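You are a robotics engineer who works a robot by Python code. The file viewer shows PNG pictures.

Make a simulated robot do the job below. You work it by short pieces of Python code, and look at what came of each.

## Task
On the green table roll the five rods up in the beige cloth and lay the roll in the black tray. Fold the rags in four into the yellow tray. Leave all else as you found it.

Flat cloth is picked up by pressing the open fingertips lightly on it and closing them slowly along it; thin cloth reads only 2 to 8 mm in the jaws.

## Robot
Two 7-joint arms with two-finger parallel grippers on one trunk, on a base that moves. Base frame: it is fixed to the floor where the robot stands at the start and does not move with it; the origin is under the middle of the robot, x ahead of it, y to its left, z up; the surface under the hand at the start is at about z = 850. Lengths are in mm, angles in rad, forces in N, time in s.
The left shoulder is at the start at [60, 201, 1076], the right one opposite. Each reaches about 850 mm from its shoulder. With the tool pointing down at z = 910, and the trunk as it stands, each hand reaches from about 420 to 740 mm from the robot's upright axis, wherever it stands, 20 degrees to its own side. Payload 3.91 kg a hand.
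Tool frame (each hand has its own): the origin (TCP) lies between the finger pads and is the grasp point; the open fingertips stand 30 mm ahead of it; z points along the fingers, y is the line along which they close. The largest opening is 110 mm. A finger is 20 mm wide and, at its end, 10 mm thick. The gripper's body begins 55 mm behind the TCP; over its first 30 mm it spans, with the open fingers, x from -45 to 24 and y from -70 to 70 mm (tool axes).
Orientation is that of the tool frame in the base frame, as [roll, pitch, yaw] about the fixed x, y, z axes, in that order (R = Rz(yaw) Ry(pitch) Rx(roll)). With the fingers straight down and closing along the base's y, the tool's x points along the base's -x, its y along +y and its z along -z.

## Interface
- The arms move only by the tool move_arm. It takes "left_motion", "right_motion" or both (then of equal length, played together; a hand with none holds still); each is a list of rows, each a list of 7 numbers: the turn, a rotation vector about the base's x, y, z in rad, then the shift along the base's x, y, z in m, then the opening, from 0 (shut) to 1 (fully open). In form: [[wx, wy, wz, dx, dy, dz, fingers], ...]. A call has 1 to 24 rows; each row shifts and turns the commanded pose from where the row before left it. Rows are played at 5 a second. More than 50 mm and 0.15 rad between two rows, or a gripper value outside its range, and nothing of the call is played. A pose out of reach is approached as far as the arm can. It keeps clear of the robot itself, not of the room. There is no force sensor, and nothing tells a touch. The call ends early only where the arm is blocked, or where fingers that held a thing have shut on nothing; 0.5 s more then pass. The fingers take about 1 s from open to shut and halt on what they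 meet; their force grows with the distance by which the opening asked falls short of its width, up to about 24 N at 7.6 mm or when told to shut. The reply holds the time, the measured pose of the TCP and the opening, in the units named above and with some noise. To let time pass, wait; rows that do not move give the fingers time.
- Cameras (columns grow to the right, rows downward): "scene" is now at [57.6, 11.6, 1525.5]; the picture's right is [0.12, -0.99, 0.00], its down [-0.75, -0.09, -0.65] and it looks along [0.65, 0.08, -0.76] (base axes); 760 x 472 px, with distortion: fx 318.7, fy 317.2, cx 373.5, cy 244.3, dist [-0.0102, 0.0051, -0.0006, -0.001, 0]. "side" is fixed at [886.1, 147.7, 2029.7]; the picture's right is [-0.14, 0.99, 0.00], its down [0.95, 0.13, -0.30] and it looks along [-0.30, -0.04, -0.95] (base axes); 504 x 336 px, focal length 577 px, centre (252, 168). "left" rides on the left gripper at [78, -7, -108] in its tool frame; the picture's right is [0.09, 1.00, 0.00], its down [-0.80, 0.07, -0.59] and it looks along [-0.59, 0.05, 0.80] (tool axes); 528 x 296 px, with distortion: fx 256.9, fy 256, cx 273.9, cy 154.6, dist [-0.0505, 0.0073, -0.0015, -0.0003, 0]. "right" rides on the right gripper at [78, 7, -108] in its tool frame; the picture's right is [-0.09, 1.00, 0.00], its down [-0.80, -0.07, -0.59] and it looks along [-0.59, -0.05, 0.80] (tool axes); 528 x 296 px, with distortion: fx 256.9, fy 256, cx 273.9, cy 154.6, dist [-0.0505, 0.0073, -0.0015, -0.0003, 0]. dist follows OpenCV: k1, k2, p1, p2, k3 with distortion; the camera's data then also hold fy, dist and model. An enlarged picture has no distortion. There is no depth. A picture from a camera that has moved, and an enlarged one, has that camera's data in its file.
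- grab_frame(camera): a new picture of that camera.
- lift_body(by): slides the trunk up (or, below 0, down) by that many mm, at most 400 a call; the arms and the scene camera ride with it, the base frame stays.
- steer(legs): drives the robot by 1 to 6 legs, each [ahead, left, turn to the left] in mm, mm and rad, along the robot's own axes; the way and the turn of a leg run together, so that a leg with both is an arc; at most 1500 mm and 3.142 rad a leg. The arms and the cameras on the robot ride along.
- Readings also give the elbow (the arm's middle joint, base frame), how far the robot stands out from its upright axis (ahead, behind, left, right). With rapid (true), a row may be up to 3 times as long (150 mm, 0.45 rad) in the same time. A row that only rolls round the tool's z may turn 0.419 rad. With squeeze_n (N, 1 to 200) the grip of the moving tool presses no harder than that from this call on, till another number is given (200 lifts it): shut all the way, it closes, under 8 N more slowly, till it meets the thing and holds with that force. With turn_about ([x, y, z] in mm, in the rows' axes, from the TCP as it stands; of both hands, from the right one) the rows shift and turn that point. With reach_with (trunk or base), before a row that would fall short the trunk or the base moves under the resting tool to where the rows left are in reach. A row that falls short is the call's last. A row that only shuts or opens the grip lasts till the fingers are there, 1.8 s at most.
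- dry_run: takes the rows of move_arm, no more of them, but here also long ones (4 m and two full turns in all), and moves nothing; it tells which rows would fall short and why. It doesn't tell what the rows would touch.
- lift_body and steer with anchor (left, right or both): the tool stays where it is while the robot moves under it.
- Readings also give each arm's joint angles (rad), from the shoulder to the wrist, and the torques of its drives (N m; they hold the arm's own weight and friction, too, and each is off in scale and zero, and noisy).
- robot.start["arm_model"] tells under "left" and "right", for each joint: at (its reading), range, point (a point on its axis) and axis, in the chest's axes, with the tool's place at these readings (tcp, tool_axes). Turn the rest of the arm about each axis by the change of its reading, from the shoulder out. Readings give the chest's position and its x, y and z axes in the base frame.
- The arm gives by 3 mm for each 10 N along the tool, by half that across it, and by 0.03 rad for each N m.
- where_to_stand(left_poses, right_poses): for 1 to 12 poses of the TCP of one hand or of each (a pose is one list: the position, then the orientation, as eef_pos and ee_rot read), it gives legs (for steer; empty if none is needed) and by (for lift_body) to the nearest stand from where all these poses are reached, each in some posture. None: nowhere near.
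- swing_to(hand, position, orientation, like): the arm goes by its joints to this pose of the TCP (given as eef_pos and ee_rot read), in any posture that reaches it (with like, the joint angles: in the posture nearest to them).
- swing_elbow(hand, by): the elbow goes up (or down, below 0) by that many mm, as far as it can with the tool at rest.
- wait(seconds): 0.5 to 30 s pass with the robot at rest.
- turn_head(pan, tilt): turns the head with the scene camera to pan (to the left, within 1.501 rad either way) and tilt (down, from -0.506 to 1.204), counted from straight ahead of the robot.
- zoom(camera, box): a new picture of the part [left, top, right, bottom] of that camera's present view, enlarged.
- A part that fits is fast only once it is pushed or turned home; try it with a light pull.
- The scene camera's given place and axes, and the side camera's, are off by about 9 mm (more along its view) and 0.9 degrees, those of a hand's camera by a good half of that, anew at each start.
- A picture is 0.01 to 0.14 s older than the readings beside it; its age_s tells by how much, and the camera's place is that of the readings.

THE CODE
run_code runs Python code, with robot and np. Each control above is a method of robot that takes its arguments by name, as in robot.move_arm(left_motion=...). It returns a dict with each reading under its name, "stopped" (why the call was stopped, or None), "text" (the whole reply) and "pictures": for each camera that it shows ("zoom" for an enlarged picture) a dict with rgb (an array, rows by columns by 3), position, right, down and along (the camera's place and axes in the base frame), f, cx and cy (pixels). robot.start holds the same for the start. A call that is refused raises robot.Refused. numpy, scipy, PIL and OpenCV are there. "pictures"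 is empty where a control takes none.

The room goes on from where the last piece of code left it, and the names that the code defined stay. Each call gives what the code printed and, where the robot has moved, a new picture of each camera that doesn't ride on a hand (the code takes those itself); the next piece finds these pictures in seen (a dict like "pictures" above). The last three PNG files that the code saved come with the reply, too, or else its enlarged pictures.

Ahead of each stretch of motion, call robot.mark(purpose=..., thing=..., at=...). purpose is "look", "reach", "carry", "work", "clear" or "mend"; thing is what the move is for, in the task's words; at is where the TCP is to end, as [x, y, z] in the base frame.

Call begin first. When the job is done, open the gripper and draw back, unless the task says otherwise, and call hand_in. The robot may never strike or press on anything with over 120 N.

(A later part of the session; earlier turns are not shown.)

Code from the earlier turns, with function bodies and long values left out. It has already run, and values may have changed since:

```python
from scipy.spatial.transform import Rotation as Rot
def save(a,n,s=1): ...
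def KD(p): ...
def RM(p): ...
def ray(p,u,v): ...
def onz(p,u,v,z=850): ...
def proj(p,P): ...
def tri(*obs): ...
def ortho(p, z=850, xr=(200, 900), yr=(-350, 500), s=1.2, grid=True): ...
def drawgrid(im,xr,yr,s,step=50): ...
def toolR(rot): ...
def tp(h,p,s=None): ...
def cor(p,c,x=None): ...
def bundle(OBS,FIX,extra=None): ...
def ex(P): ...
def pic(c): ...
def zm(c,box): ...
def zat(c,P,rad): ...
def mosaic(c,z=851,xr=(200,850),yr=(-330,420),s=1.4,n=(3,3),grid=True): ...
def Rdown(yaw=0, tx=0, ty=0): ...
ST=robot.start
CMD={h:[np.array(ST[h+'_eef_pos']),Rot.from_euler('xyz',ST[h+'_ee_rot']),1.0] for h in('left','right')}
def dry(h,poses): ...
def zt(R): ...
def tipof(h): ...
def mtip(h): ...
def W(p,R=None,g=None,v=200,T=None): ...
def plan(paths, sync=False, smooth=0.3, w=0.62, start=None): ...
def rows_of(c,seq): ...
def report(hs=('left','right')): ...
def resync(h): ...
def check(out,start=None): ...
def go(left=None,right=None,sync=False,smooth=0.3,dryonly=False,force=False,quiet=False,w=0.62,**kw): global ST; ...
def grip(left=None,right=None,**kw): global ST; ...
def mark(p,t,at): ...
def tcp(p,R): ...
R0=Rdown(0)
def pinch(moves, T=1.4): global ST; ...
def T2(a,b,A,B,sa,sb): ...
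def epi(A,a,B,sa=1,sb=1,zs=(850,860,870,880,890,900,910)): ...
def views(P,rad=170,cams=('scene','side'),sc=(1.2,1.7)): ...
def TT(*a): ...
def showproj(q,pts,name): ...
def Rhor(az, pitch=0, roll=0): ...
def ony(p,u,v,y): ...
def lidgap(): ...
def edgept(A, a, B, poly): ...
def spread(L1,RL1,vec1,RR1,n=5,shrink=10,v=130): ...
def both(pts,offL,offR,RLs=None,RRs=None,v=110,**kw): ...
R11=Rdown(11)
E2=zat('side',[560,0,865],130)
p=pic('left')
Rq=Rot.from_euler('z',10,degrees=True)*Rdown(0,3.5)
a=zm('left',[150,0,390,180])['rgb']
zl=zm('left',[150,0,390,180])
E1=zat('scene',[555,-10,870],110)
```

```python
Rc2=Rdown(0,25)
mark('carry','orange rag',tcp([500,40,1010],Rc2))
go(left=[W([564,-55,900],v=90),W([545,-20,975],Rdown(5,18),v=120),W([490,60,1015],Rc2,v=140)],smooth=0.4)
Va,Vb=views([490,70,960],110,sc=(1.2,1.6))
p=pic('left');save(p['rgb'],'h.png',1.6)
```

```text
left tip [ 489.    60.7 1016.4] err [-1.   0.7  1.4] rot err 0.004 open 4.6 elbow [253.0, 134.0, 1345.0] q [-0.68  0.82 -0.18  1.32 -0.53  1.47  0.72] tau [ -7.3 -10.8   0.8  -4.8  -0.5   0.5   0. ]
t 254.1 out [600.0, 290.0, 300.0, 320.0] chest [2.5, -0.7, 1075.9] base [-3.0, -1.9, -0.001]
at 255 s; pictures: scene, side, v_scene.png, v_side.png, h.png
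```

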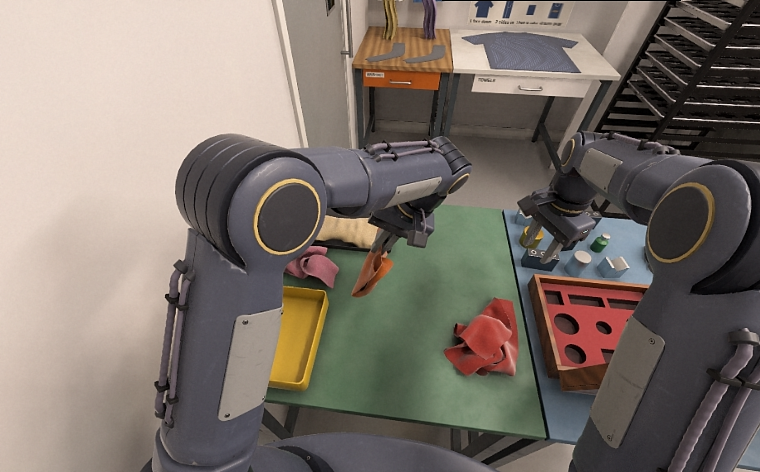

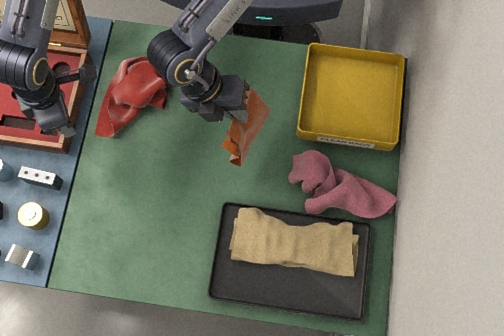

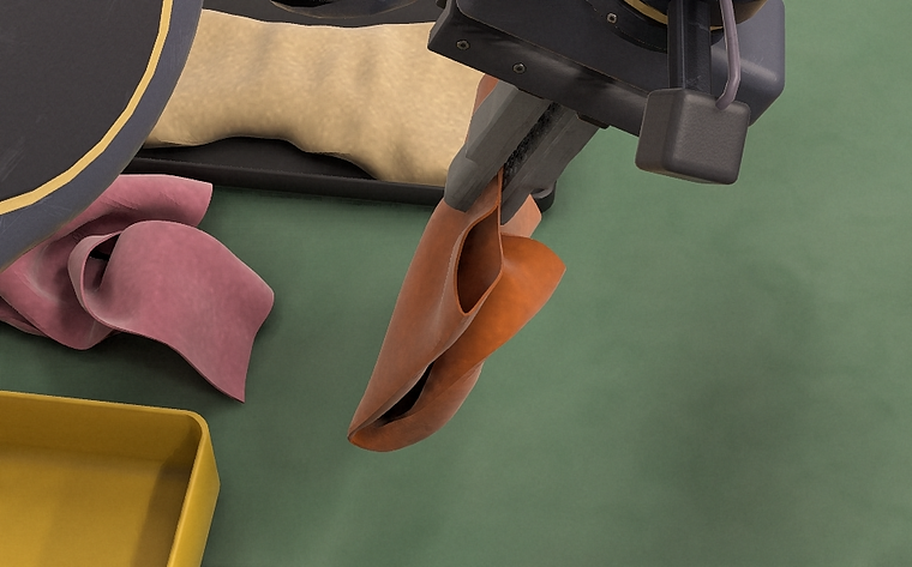

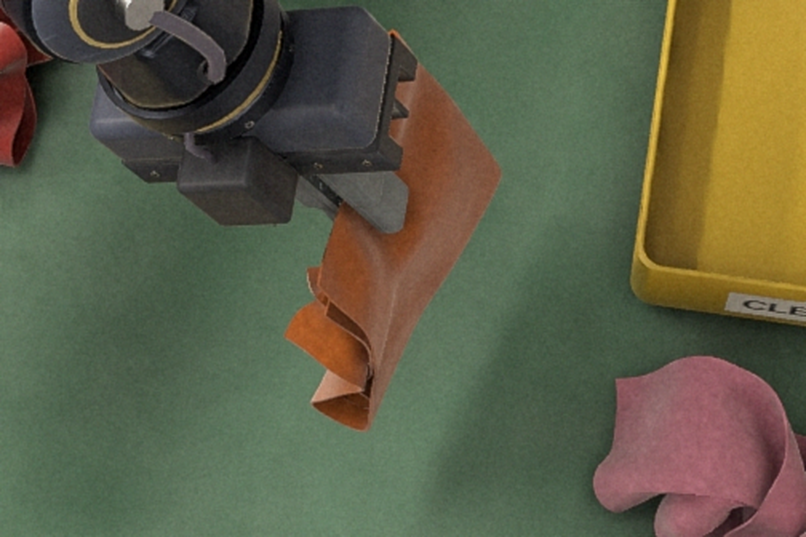

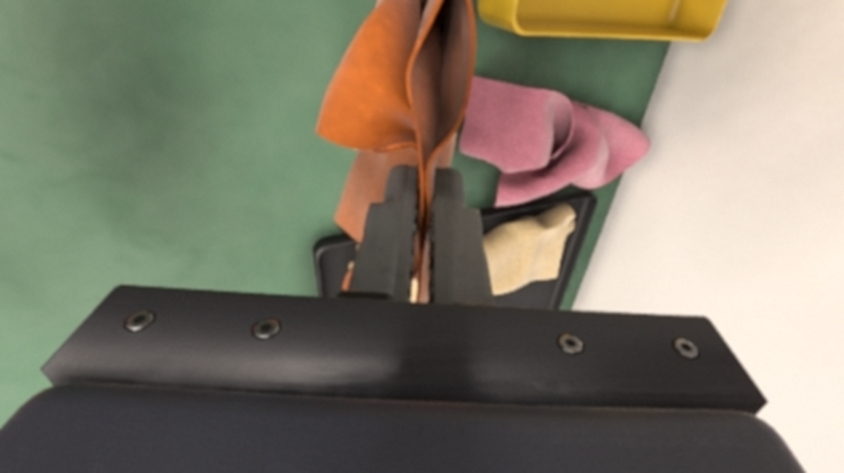

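```python
Vl=zm('left',[170,0,340,190]);Vl['s']=1.8;save(Vl['rgb'],'h.png',1.8)
Va,Vb=views([510,70,960],80,sc=(1.2,1.8))
```

```text
at 255 s; pictures: h.png, v_scene.png, v_side.png
```

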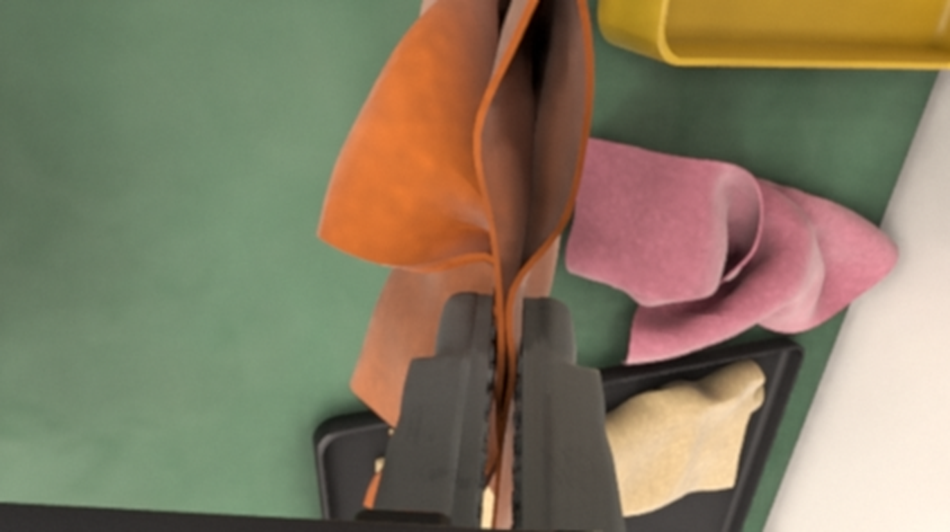

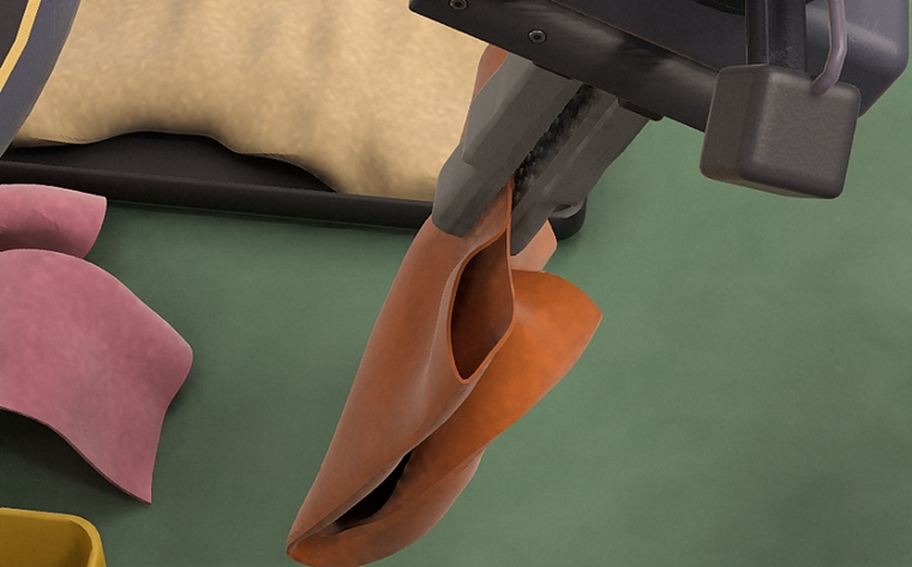

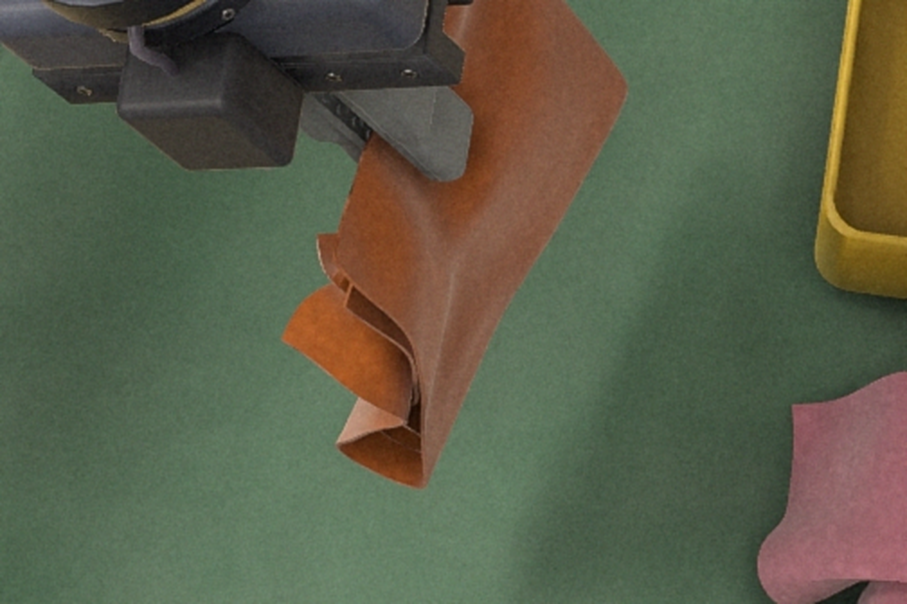

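```python
TT((Va,(288,547)),(Vb,(627,90)))
TT((Vl,(351,385)),(Vb,(337,445)))
TT((Va,(602,315)),(Vl,(318,234)))
TT((Vl,(367,505)),(Vb,(283,342)))
```

```text
[429.  107.6 934.3] [0.1 0.1]
[548.   42.5 934.5] [0.1 0.1]
[ 466.1   24.  1007.8] [0.3 0.3]
[ 542.3   30.4 1001.6] [0.5 0.5]
at 255 s; pictures: none, as the robot has not moved
```

```python
Rc3=Rdown(0,14)
mark('carry','orange rag',tcp([357,240,863],Rc3))
go(left=[W([400,230,1015],v=150),W([358,312,985],v=120),W([357,312,942],v=80),W([357,278,902],v=70),W([357,250,874],Rc3,v=60),W([357,240,863],v=35)],smooth=0.3)
Va,Vb=views([350,265,870],110,sc=(1.2,1.7))
p=pic('left');save(p['rgb'],'h.png',1.6)
```

```text
left tip [356.3 240.5 864.4] err [-0.7  0.5  1.4] rot err 0.008 open 4.8 elbow [223.0, 244.0, 1369.0] q [-0.35  0.54 -0.32  2.2  -0.8   0.63  0.78] tau [-5.8 -6.3  0.8 -2.  -0.2 -0.1  0. ]
t 260.3 out [600.0, 290.0, 300.0, 320.0] chest [2.1, -0.1, 1075.9] base [-3.0, -1.9, -0.001]
at 260 s; pictures: scene, side, v_scene.png, v_side.png, h.png
```

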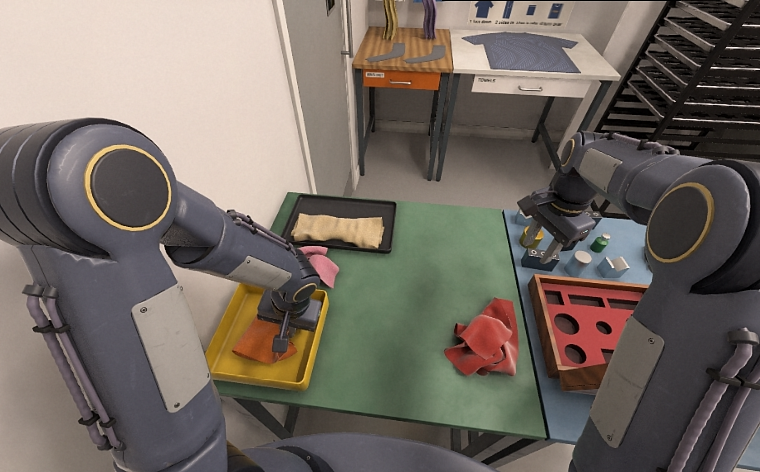

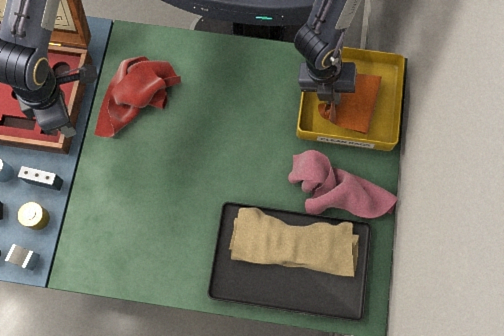

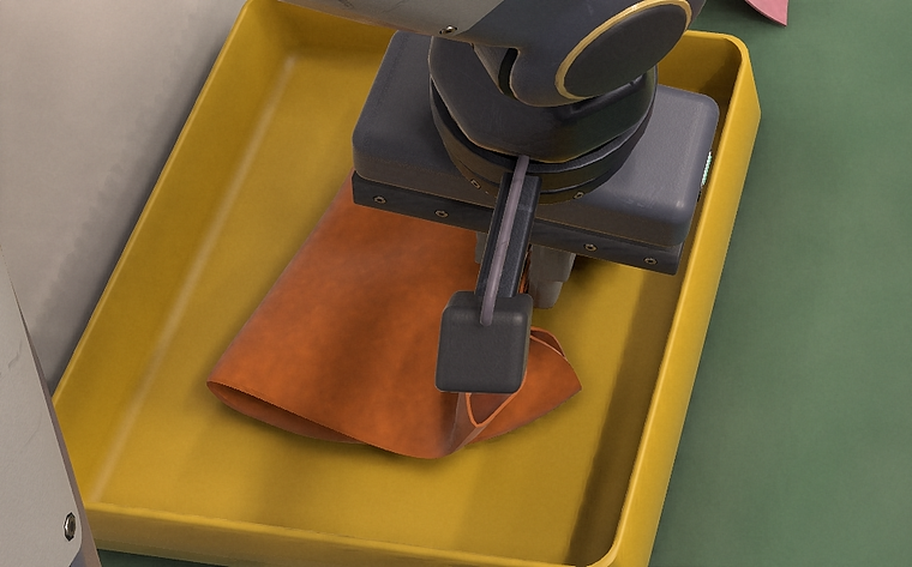

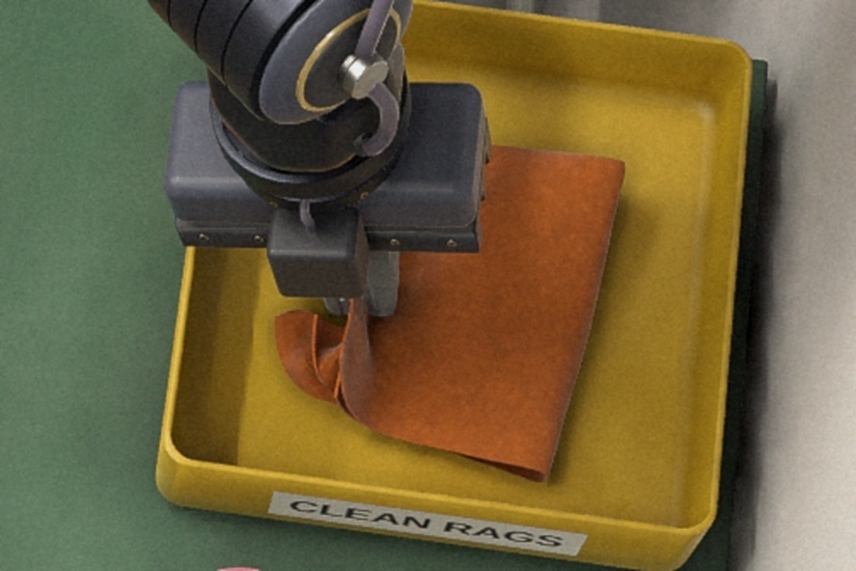

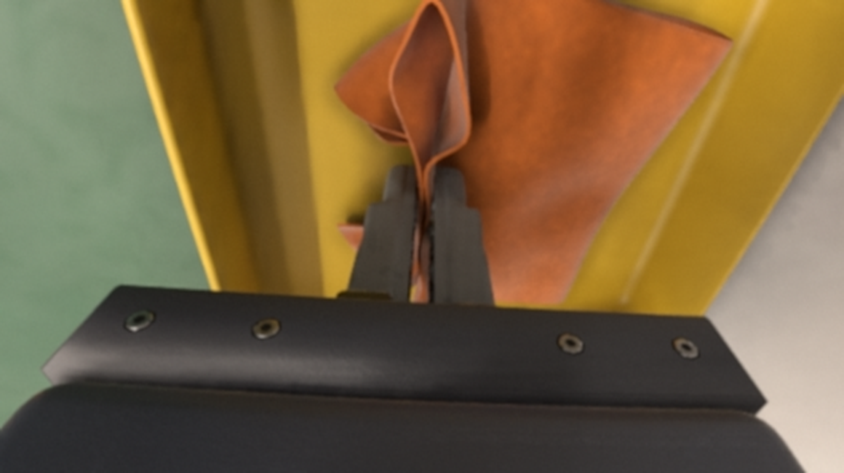

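```python
mark('clear','orange rag',tcp([357,230,925],R0))
go(left=[W([357,228,866],Rdown(0,3),36,T=0.8),W([357,232,925],R0,v=80)],smooth=0.2)
Va,Vb=views([350,265,870],110,sc=(1.2,1.7))
p=pic('left');save(p['rgb'],'h.png',1.6)
```

```text
left tip [355.8 231.8 925.7] err [-1.2 -0.2  0.7] rot err 0.004 open 35.6 elbow [150.0, 304.0, 1386.0] q [-0.11  0.27 -0.12  2.16 -0.47  0.77  0.35] tau [-4.7 -5.5  1.5 -3.3  0.   0.   0.1]
t 262.5 out [600.0, 290.0, 370.0, 320.0] chest [2.0, 0.1, 1075.9] base [-3.0, -1.9, -0.001]
at 263 s; pictures: scene, side, v_scene.png, v_side.png, h.png
```

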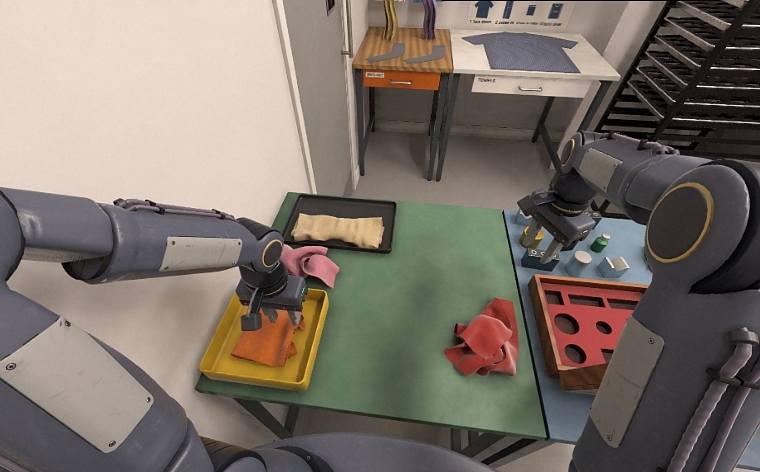

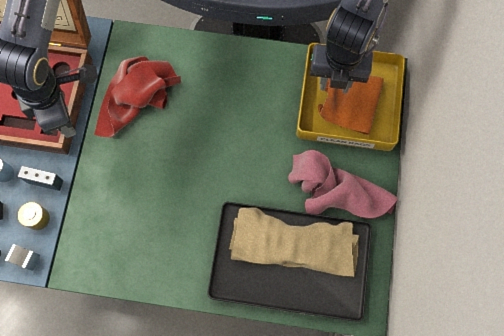

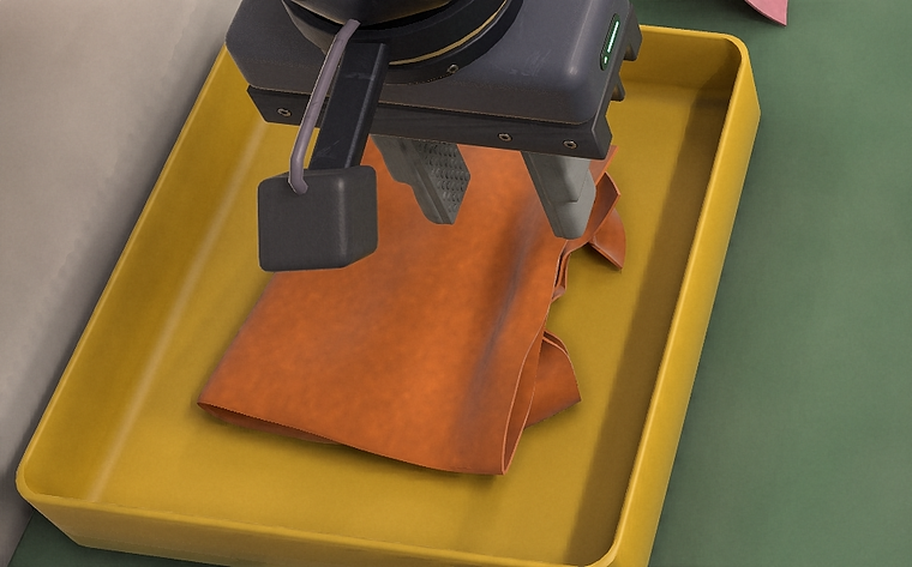

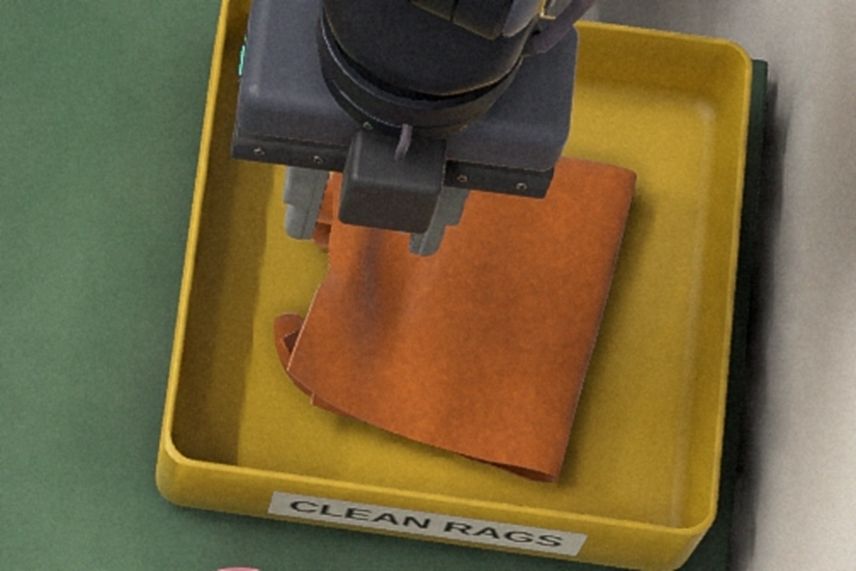

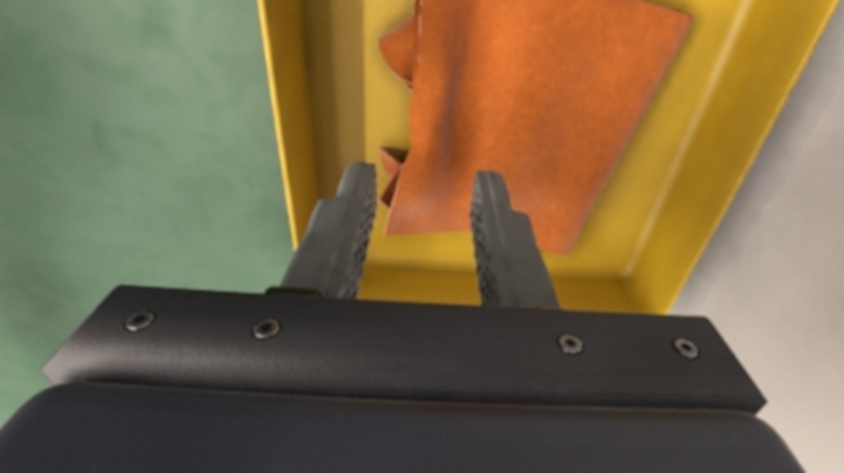

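```python
a=pic('scene'); b=pic('side')
save(a['rgb'],'a.png',2); save(b['rgb'],'b.png',2)
report(ST) if False else None
print(CMD)
```

```text
{'left': [array([357., 232., 955.]), Rotation.from_matrix(array([[-1.,  0.,  0.],
                            [ 0.,  1.,  0.],
                            [ 0.,  0., -1.]])), np.float64(0.32727272727272727)], 'right': [array([ 540., -270., 1030.]), Rotation.from_matrix(array([[-0.5  ,  0.866,  0.   ],
                            [ 0.866,  0.5  ,  0.   ],
                            [-0.   ,  0.   , -1.   ]])), np.float64(0.38181818181818183)]}
at 263 s; pictures: a.png, b.png
```

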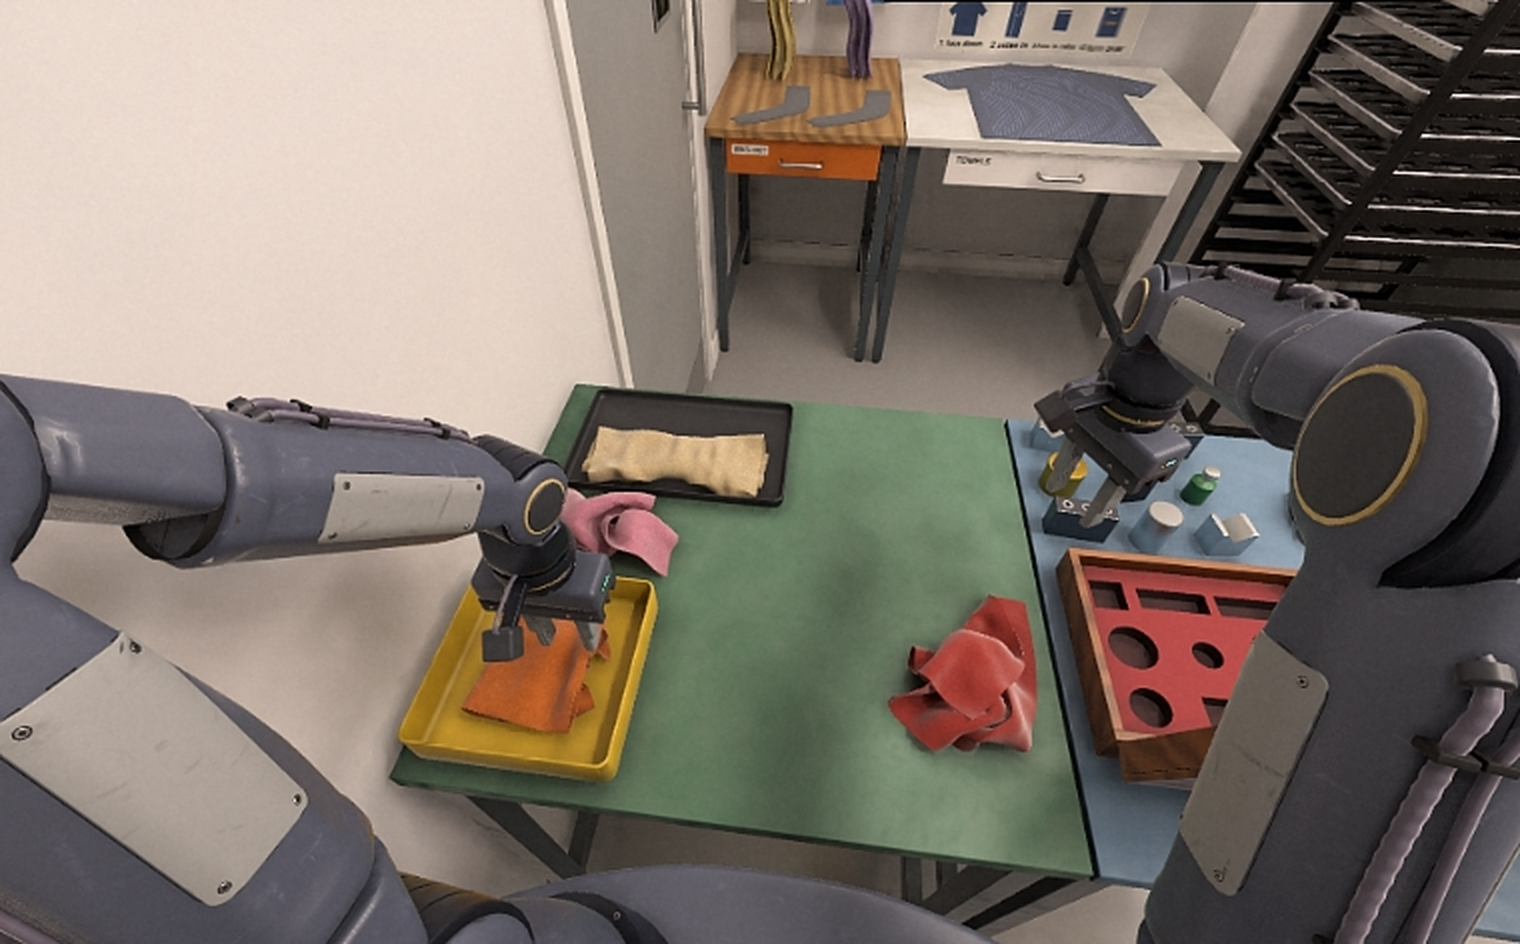

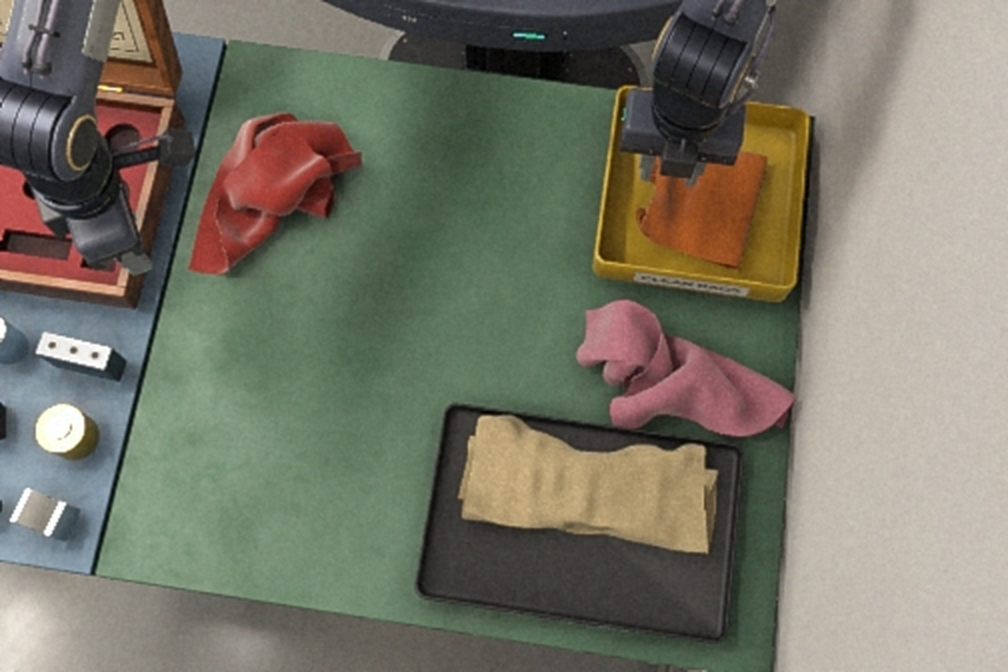

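```python
Va,Vb=views([355,265,865],130)
l=pic('left'); save(l['rgb'],'l.png',2)
```

```text
at 263 s; pictures: v_scene.png, v_side.png, l.png
```

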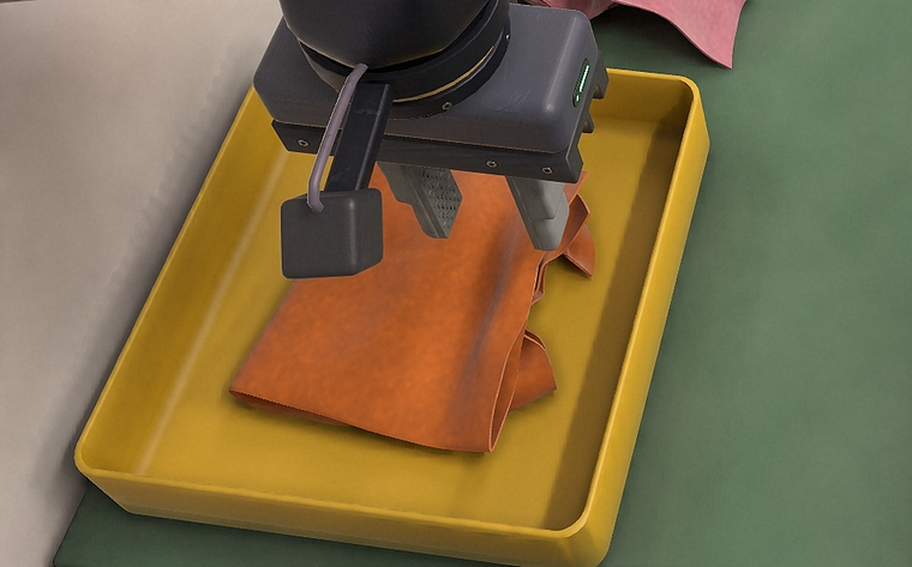

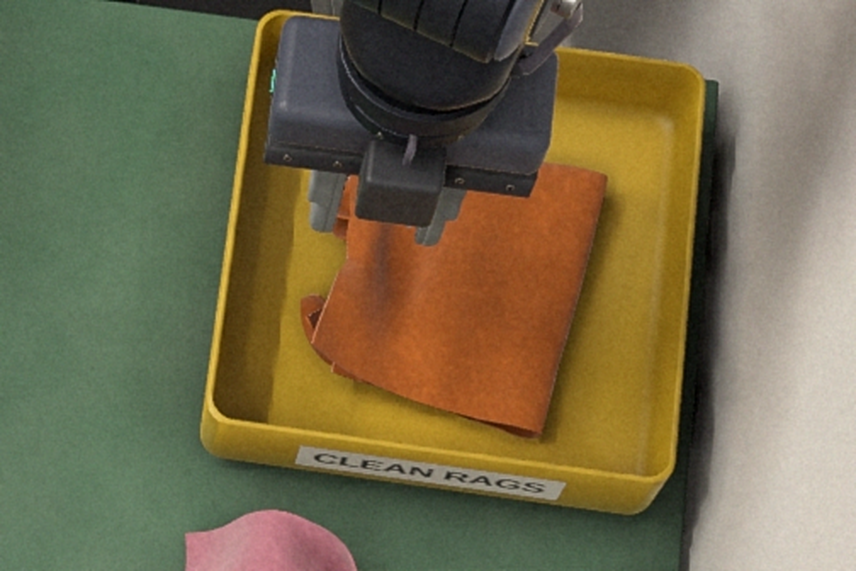

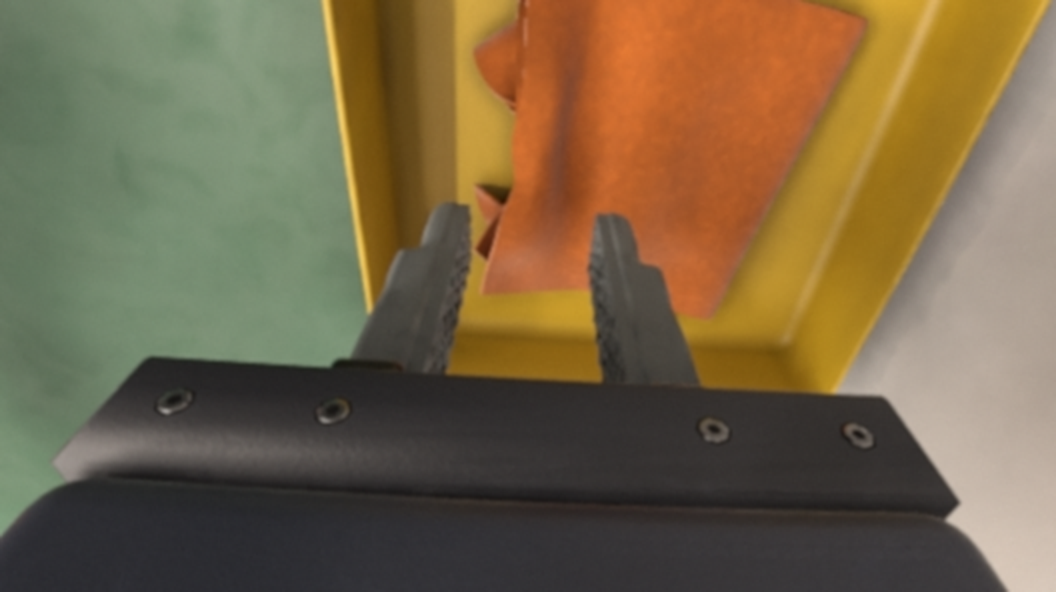

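```python
Va,Vb=views([355,225,865],80,sc=(1.5,2))
```

```text
at 263 s; pictures: v_scene.png, v_side.png
```

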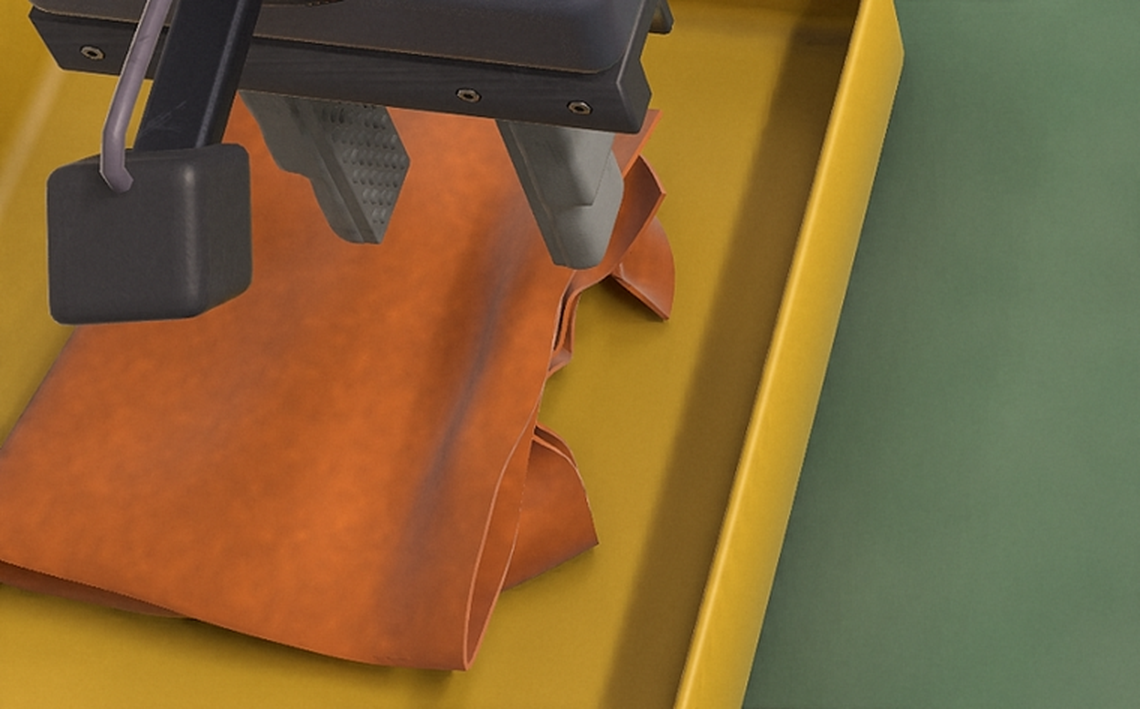

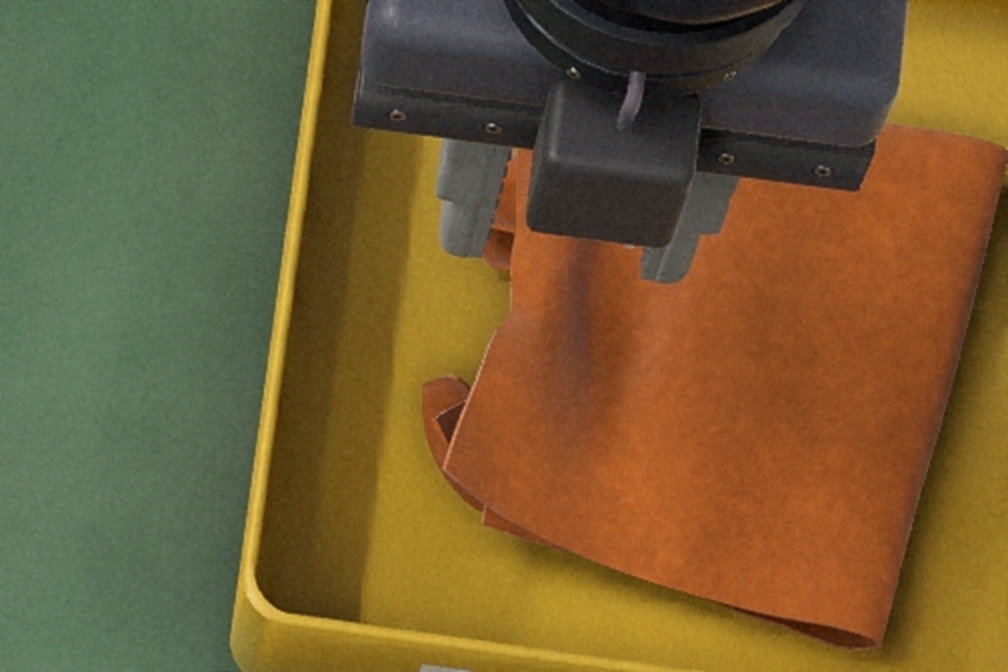

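```python
TT((Va,(660,110)),(Vb,(446,470)))
TT((Va,(664,193)),(Vb,(437,420)))
TT((Va,(668,320)),(Vb,(425,383)))
print(onz(Va,598/1.5,543/1.5,854), onz(Vb,484/2,525/2,856), onz(Vb,880/2,645/2,856), onz(Vb,1005/2,148/2,856))
l=pic('left'); l['s']=2
TT((Va,(660,110)),(l,(484,293)))
TT((Va,(668,320)),(l,(476,185)))
TT((Va,(598,543)),(l,(474,52)))
q=zm('left',[200,0,330,160]); save(q['rgb'],'l.png',2)
```

```text
[403.5 213.5 891.2] [0.1 0.1]
[387.5 210.  882.7] [0.5 0.5]
[368.1 207.4 859.7] [0.3 0.3]
[317.954 209.801 854.   ] [401.571 226.742 856.   ] [417.945 325.72  856.   ] [280.835 343.943 856.   ]
[404.7 214.3 887.4] [0.7 0.7]
[368.7 207.4 858.7] [0.2 0.2]
[316.  207.1 861.7] [1. 1.]
at 263 s; pictures: l.png
```

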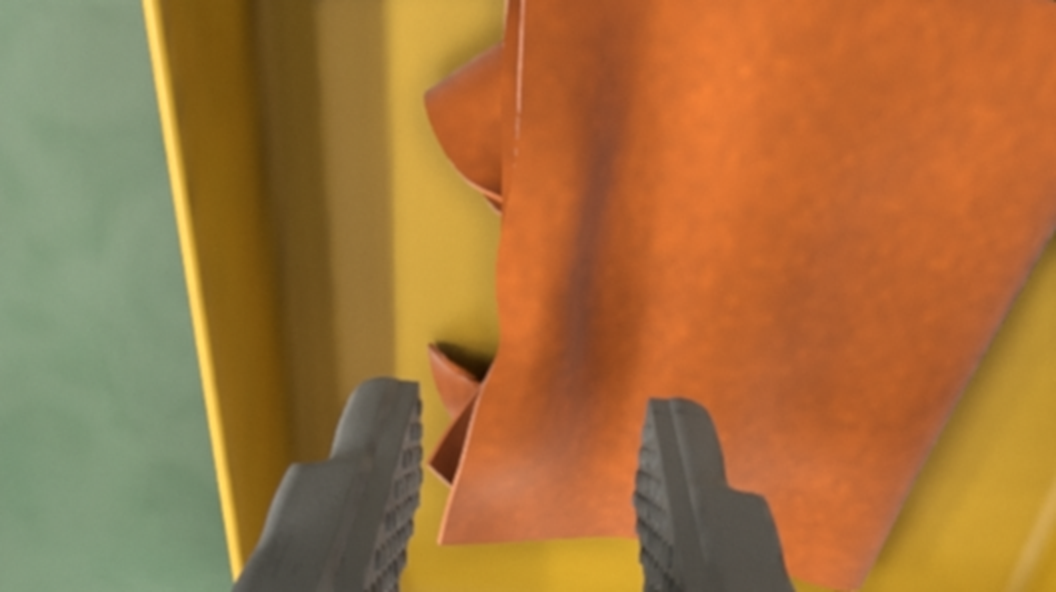

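```python
for yw in (90,-90):
    go(left=[W([342,200,905],Rdown(yw),2),W([342,204,855],Rdown(yw),2,v=80)],dryonly=True)
print(ST['left_joints'] if 'left_joints' in ST else [k for k in ST.keys()])
Va,Vb=views([540,270,860],140)
```

```text
18 rows; every row is in reach
18 rows; every row is in reach
['stopped', 'text', 'clock', 'left_eef_pos', 'left_ee_rot', 'left_opening', 'left_joint angles', 'left_joint torques', 'left_elbow', 'right_eef_pos', 'right_ee_rot', 'right_opening', 'right_joint angles', 'right_joint torques', 'right_elbow', "left joints allow a turn about the tool's z of", 'trunk travel left (down, up)', 'robot x, y, heading', 'stands out', 'chest position', 'chest axes', 'head pan, tilt', 'pictures']
at 263 s; pictures: scene, side, v_scene.png, v_side.png
```

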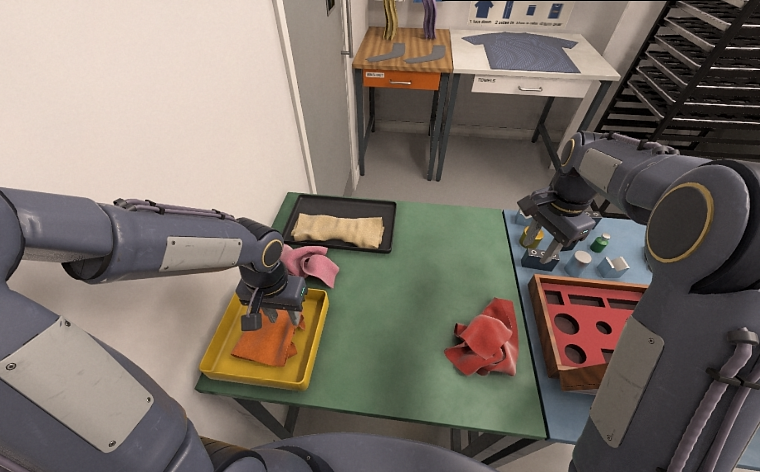

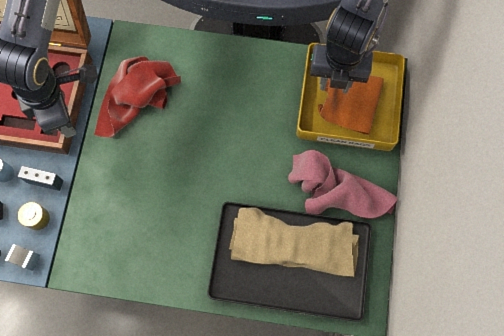

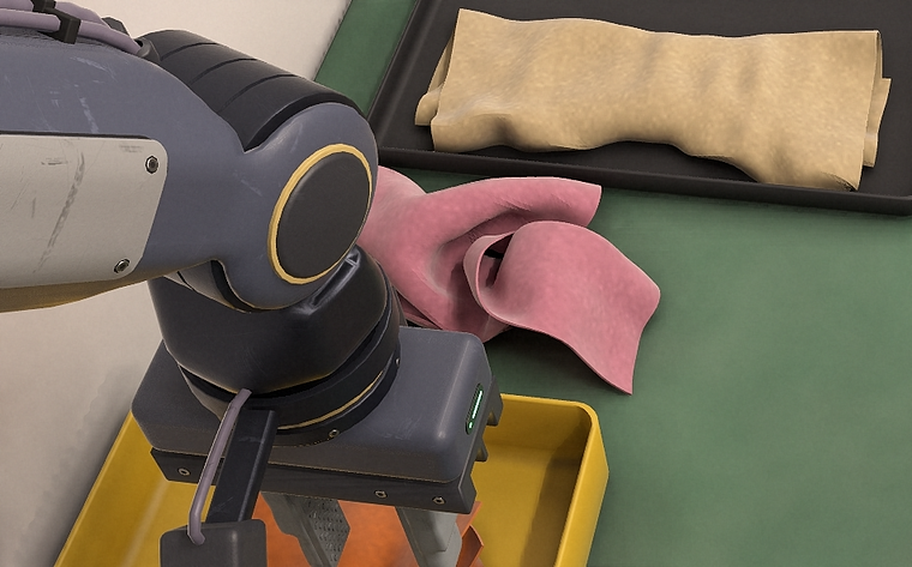

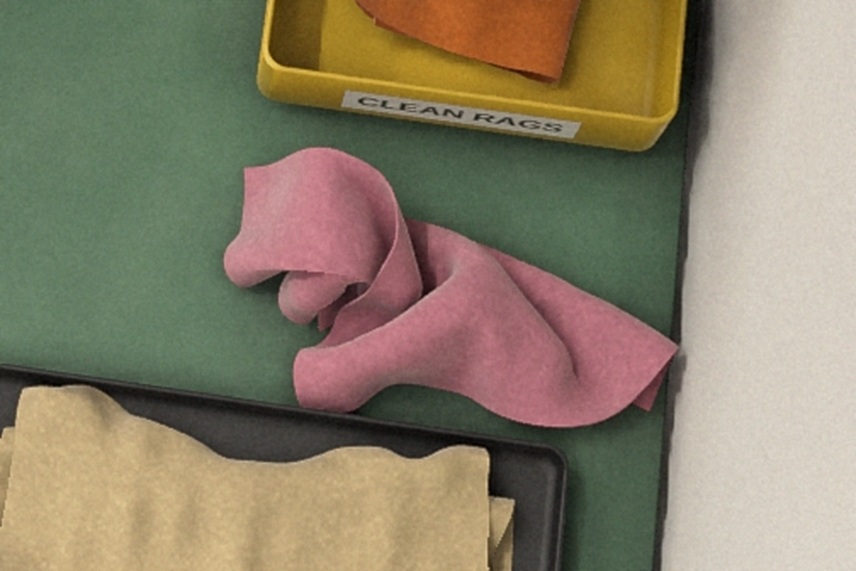

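```python
R90=Rdown(90)
mark('mend','orange rag (pleat in its edge)',tcp([342,205,855],R90))
go(left=[W([342,200,903],R90,2)])
l=pic('left'); save(l['rgb'],'l.png',2)
q=zat('left',[345,225,865],70); save(q['rgb'],'l2.png',2)
```

```text
left tip [341.6 200.1 903.5] err [-0.4  0.1  0.5] rot err 0.008 open 0.0 elbow [167.0, 261.0, 1391.0] q [-0.45  0.36 -0.42  2.23 -0.35  0.63  1.92] tau [-4.1 -5.1  1.1 -2.9 -0.   0.  -0. ]
t 266.1 out [600.0, 290.0, 320.0, 320.0] chest [2.0, 0.0, 1075.9] base [-3.0, -1.9, -0.001]
at 266 s; pictures: scene, side, l.png, l2.png
```

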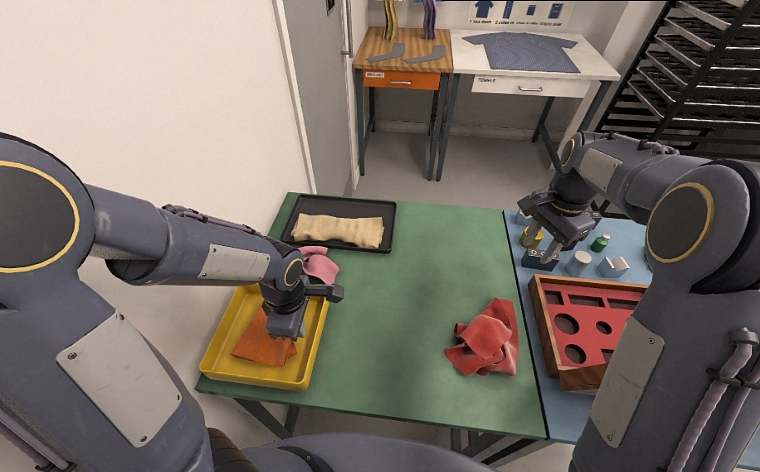

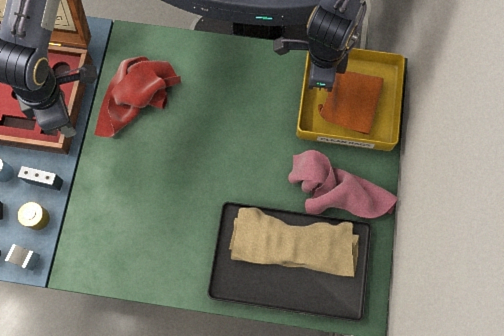

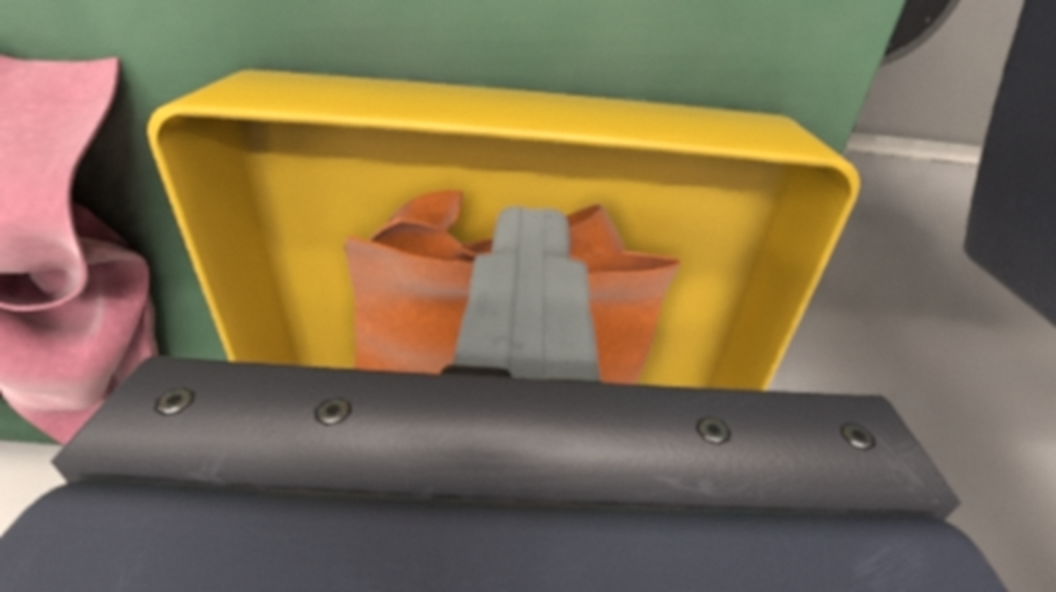

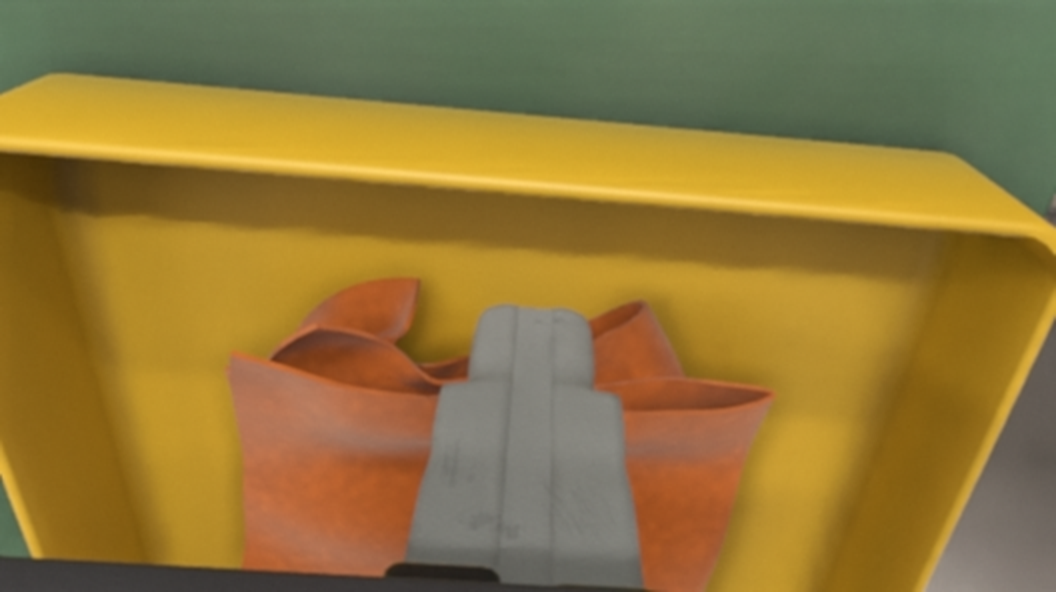

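```python
go(left=[W([342,205,858],R90,2,v=80),W([342,210,854.5],R90,10,v=30),W([342,211,854.5],R90,82,T=1.8)])
l=pic('left'); save(l['rgb'],'l.png',2)
Va,Vb=views([355,245,865],100)
```

```text
left tip [340.9 211.  855.4] err [-1.1  0.   0.9] rot err 0.008 open 81.9 elbow [213.0, 249.0, 1374.0] q [-0.36  0.5  -0.43  2.25 -0.35  0.44  1.88] tau [-5.4 -6.7  0.8 -2.3  0.1  0.1  0. ]
t 269.4 out [600.0, 290.0, 300.0, 320.0] chest [2.1, -0.1, 1075.9] base [-3.0, -1.9, -0.001]
at 269 s; pictures: scene, side, l.png, v_scene.png, v_side.png
```

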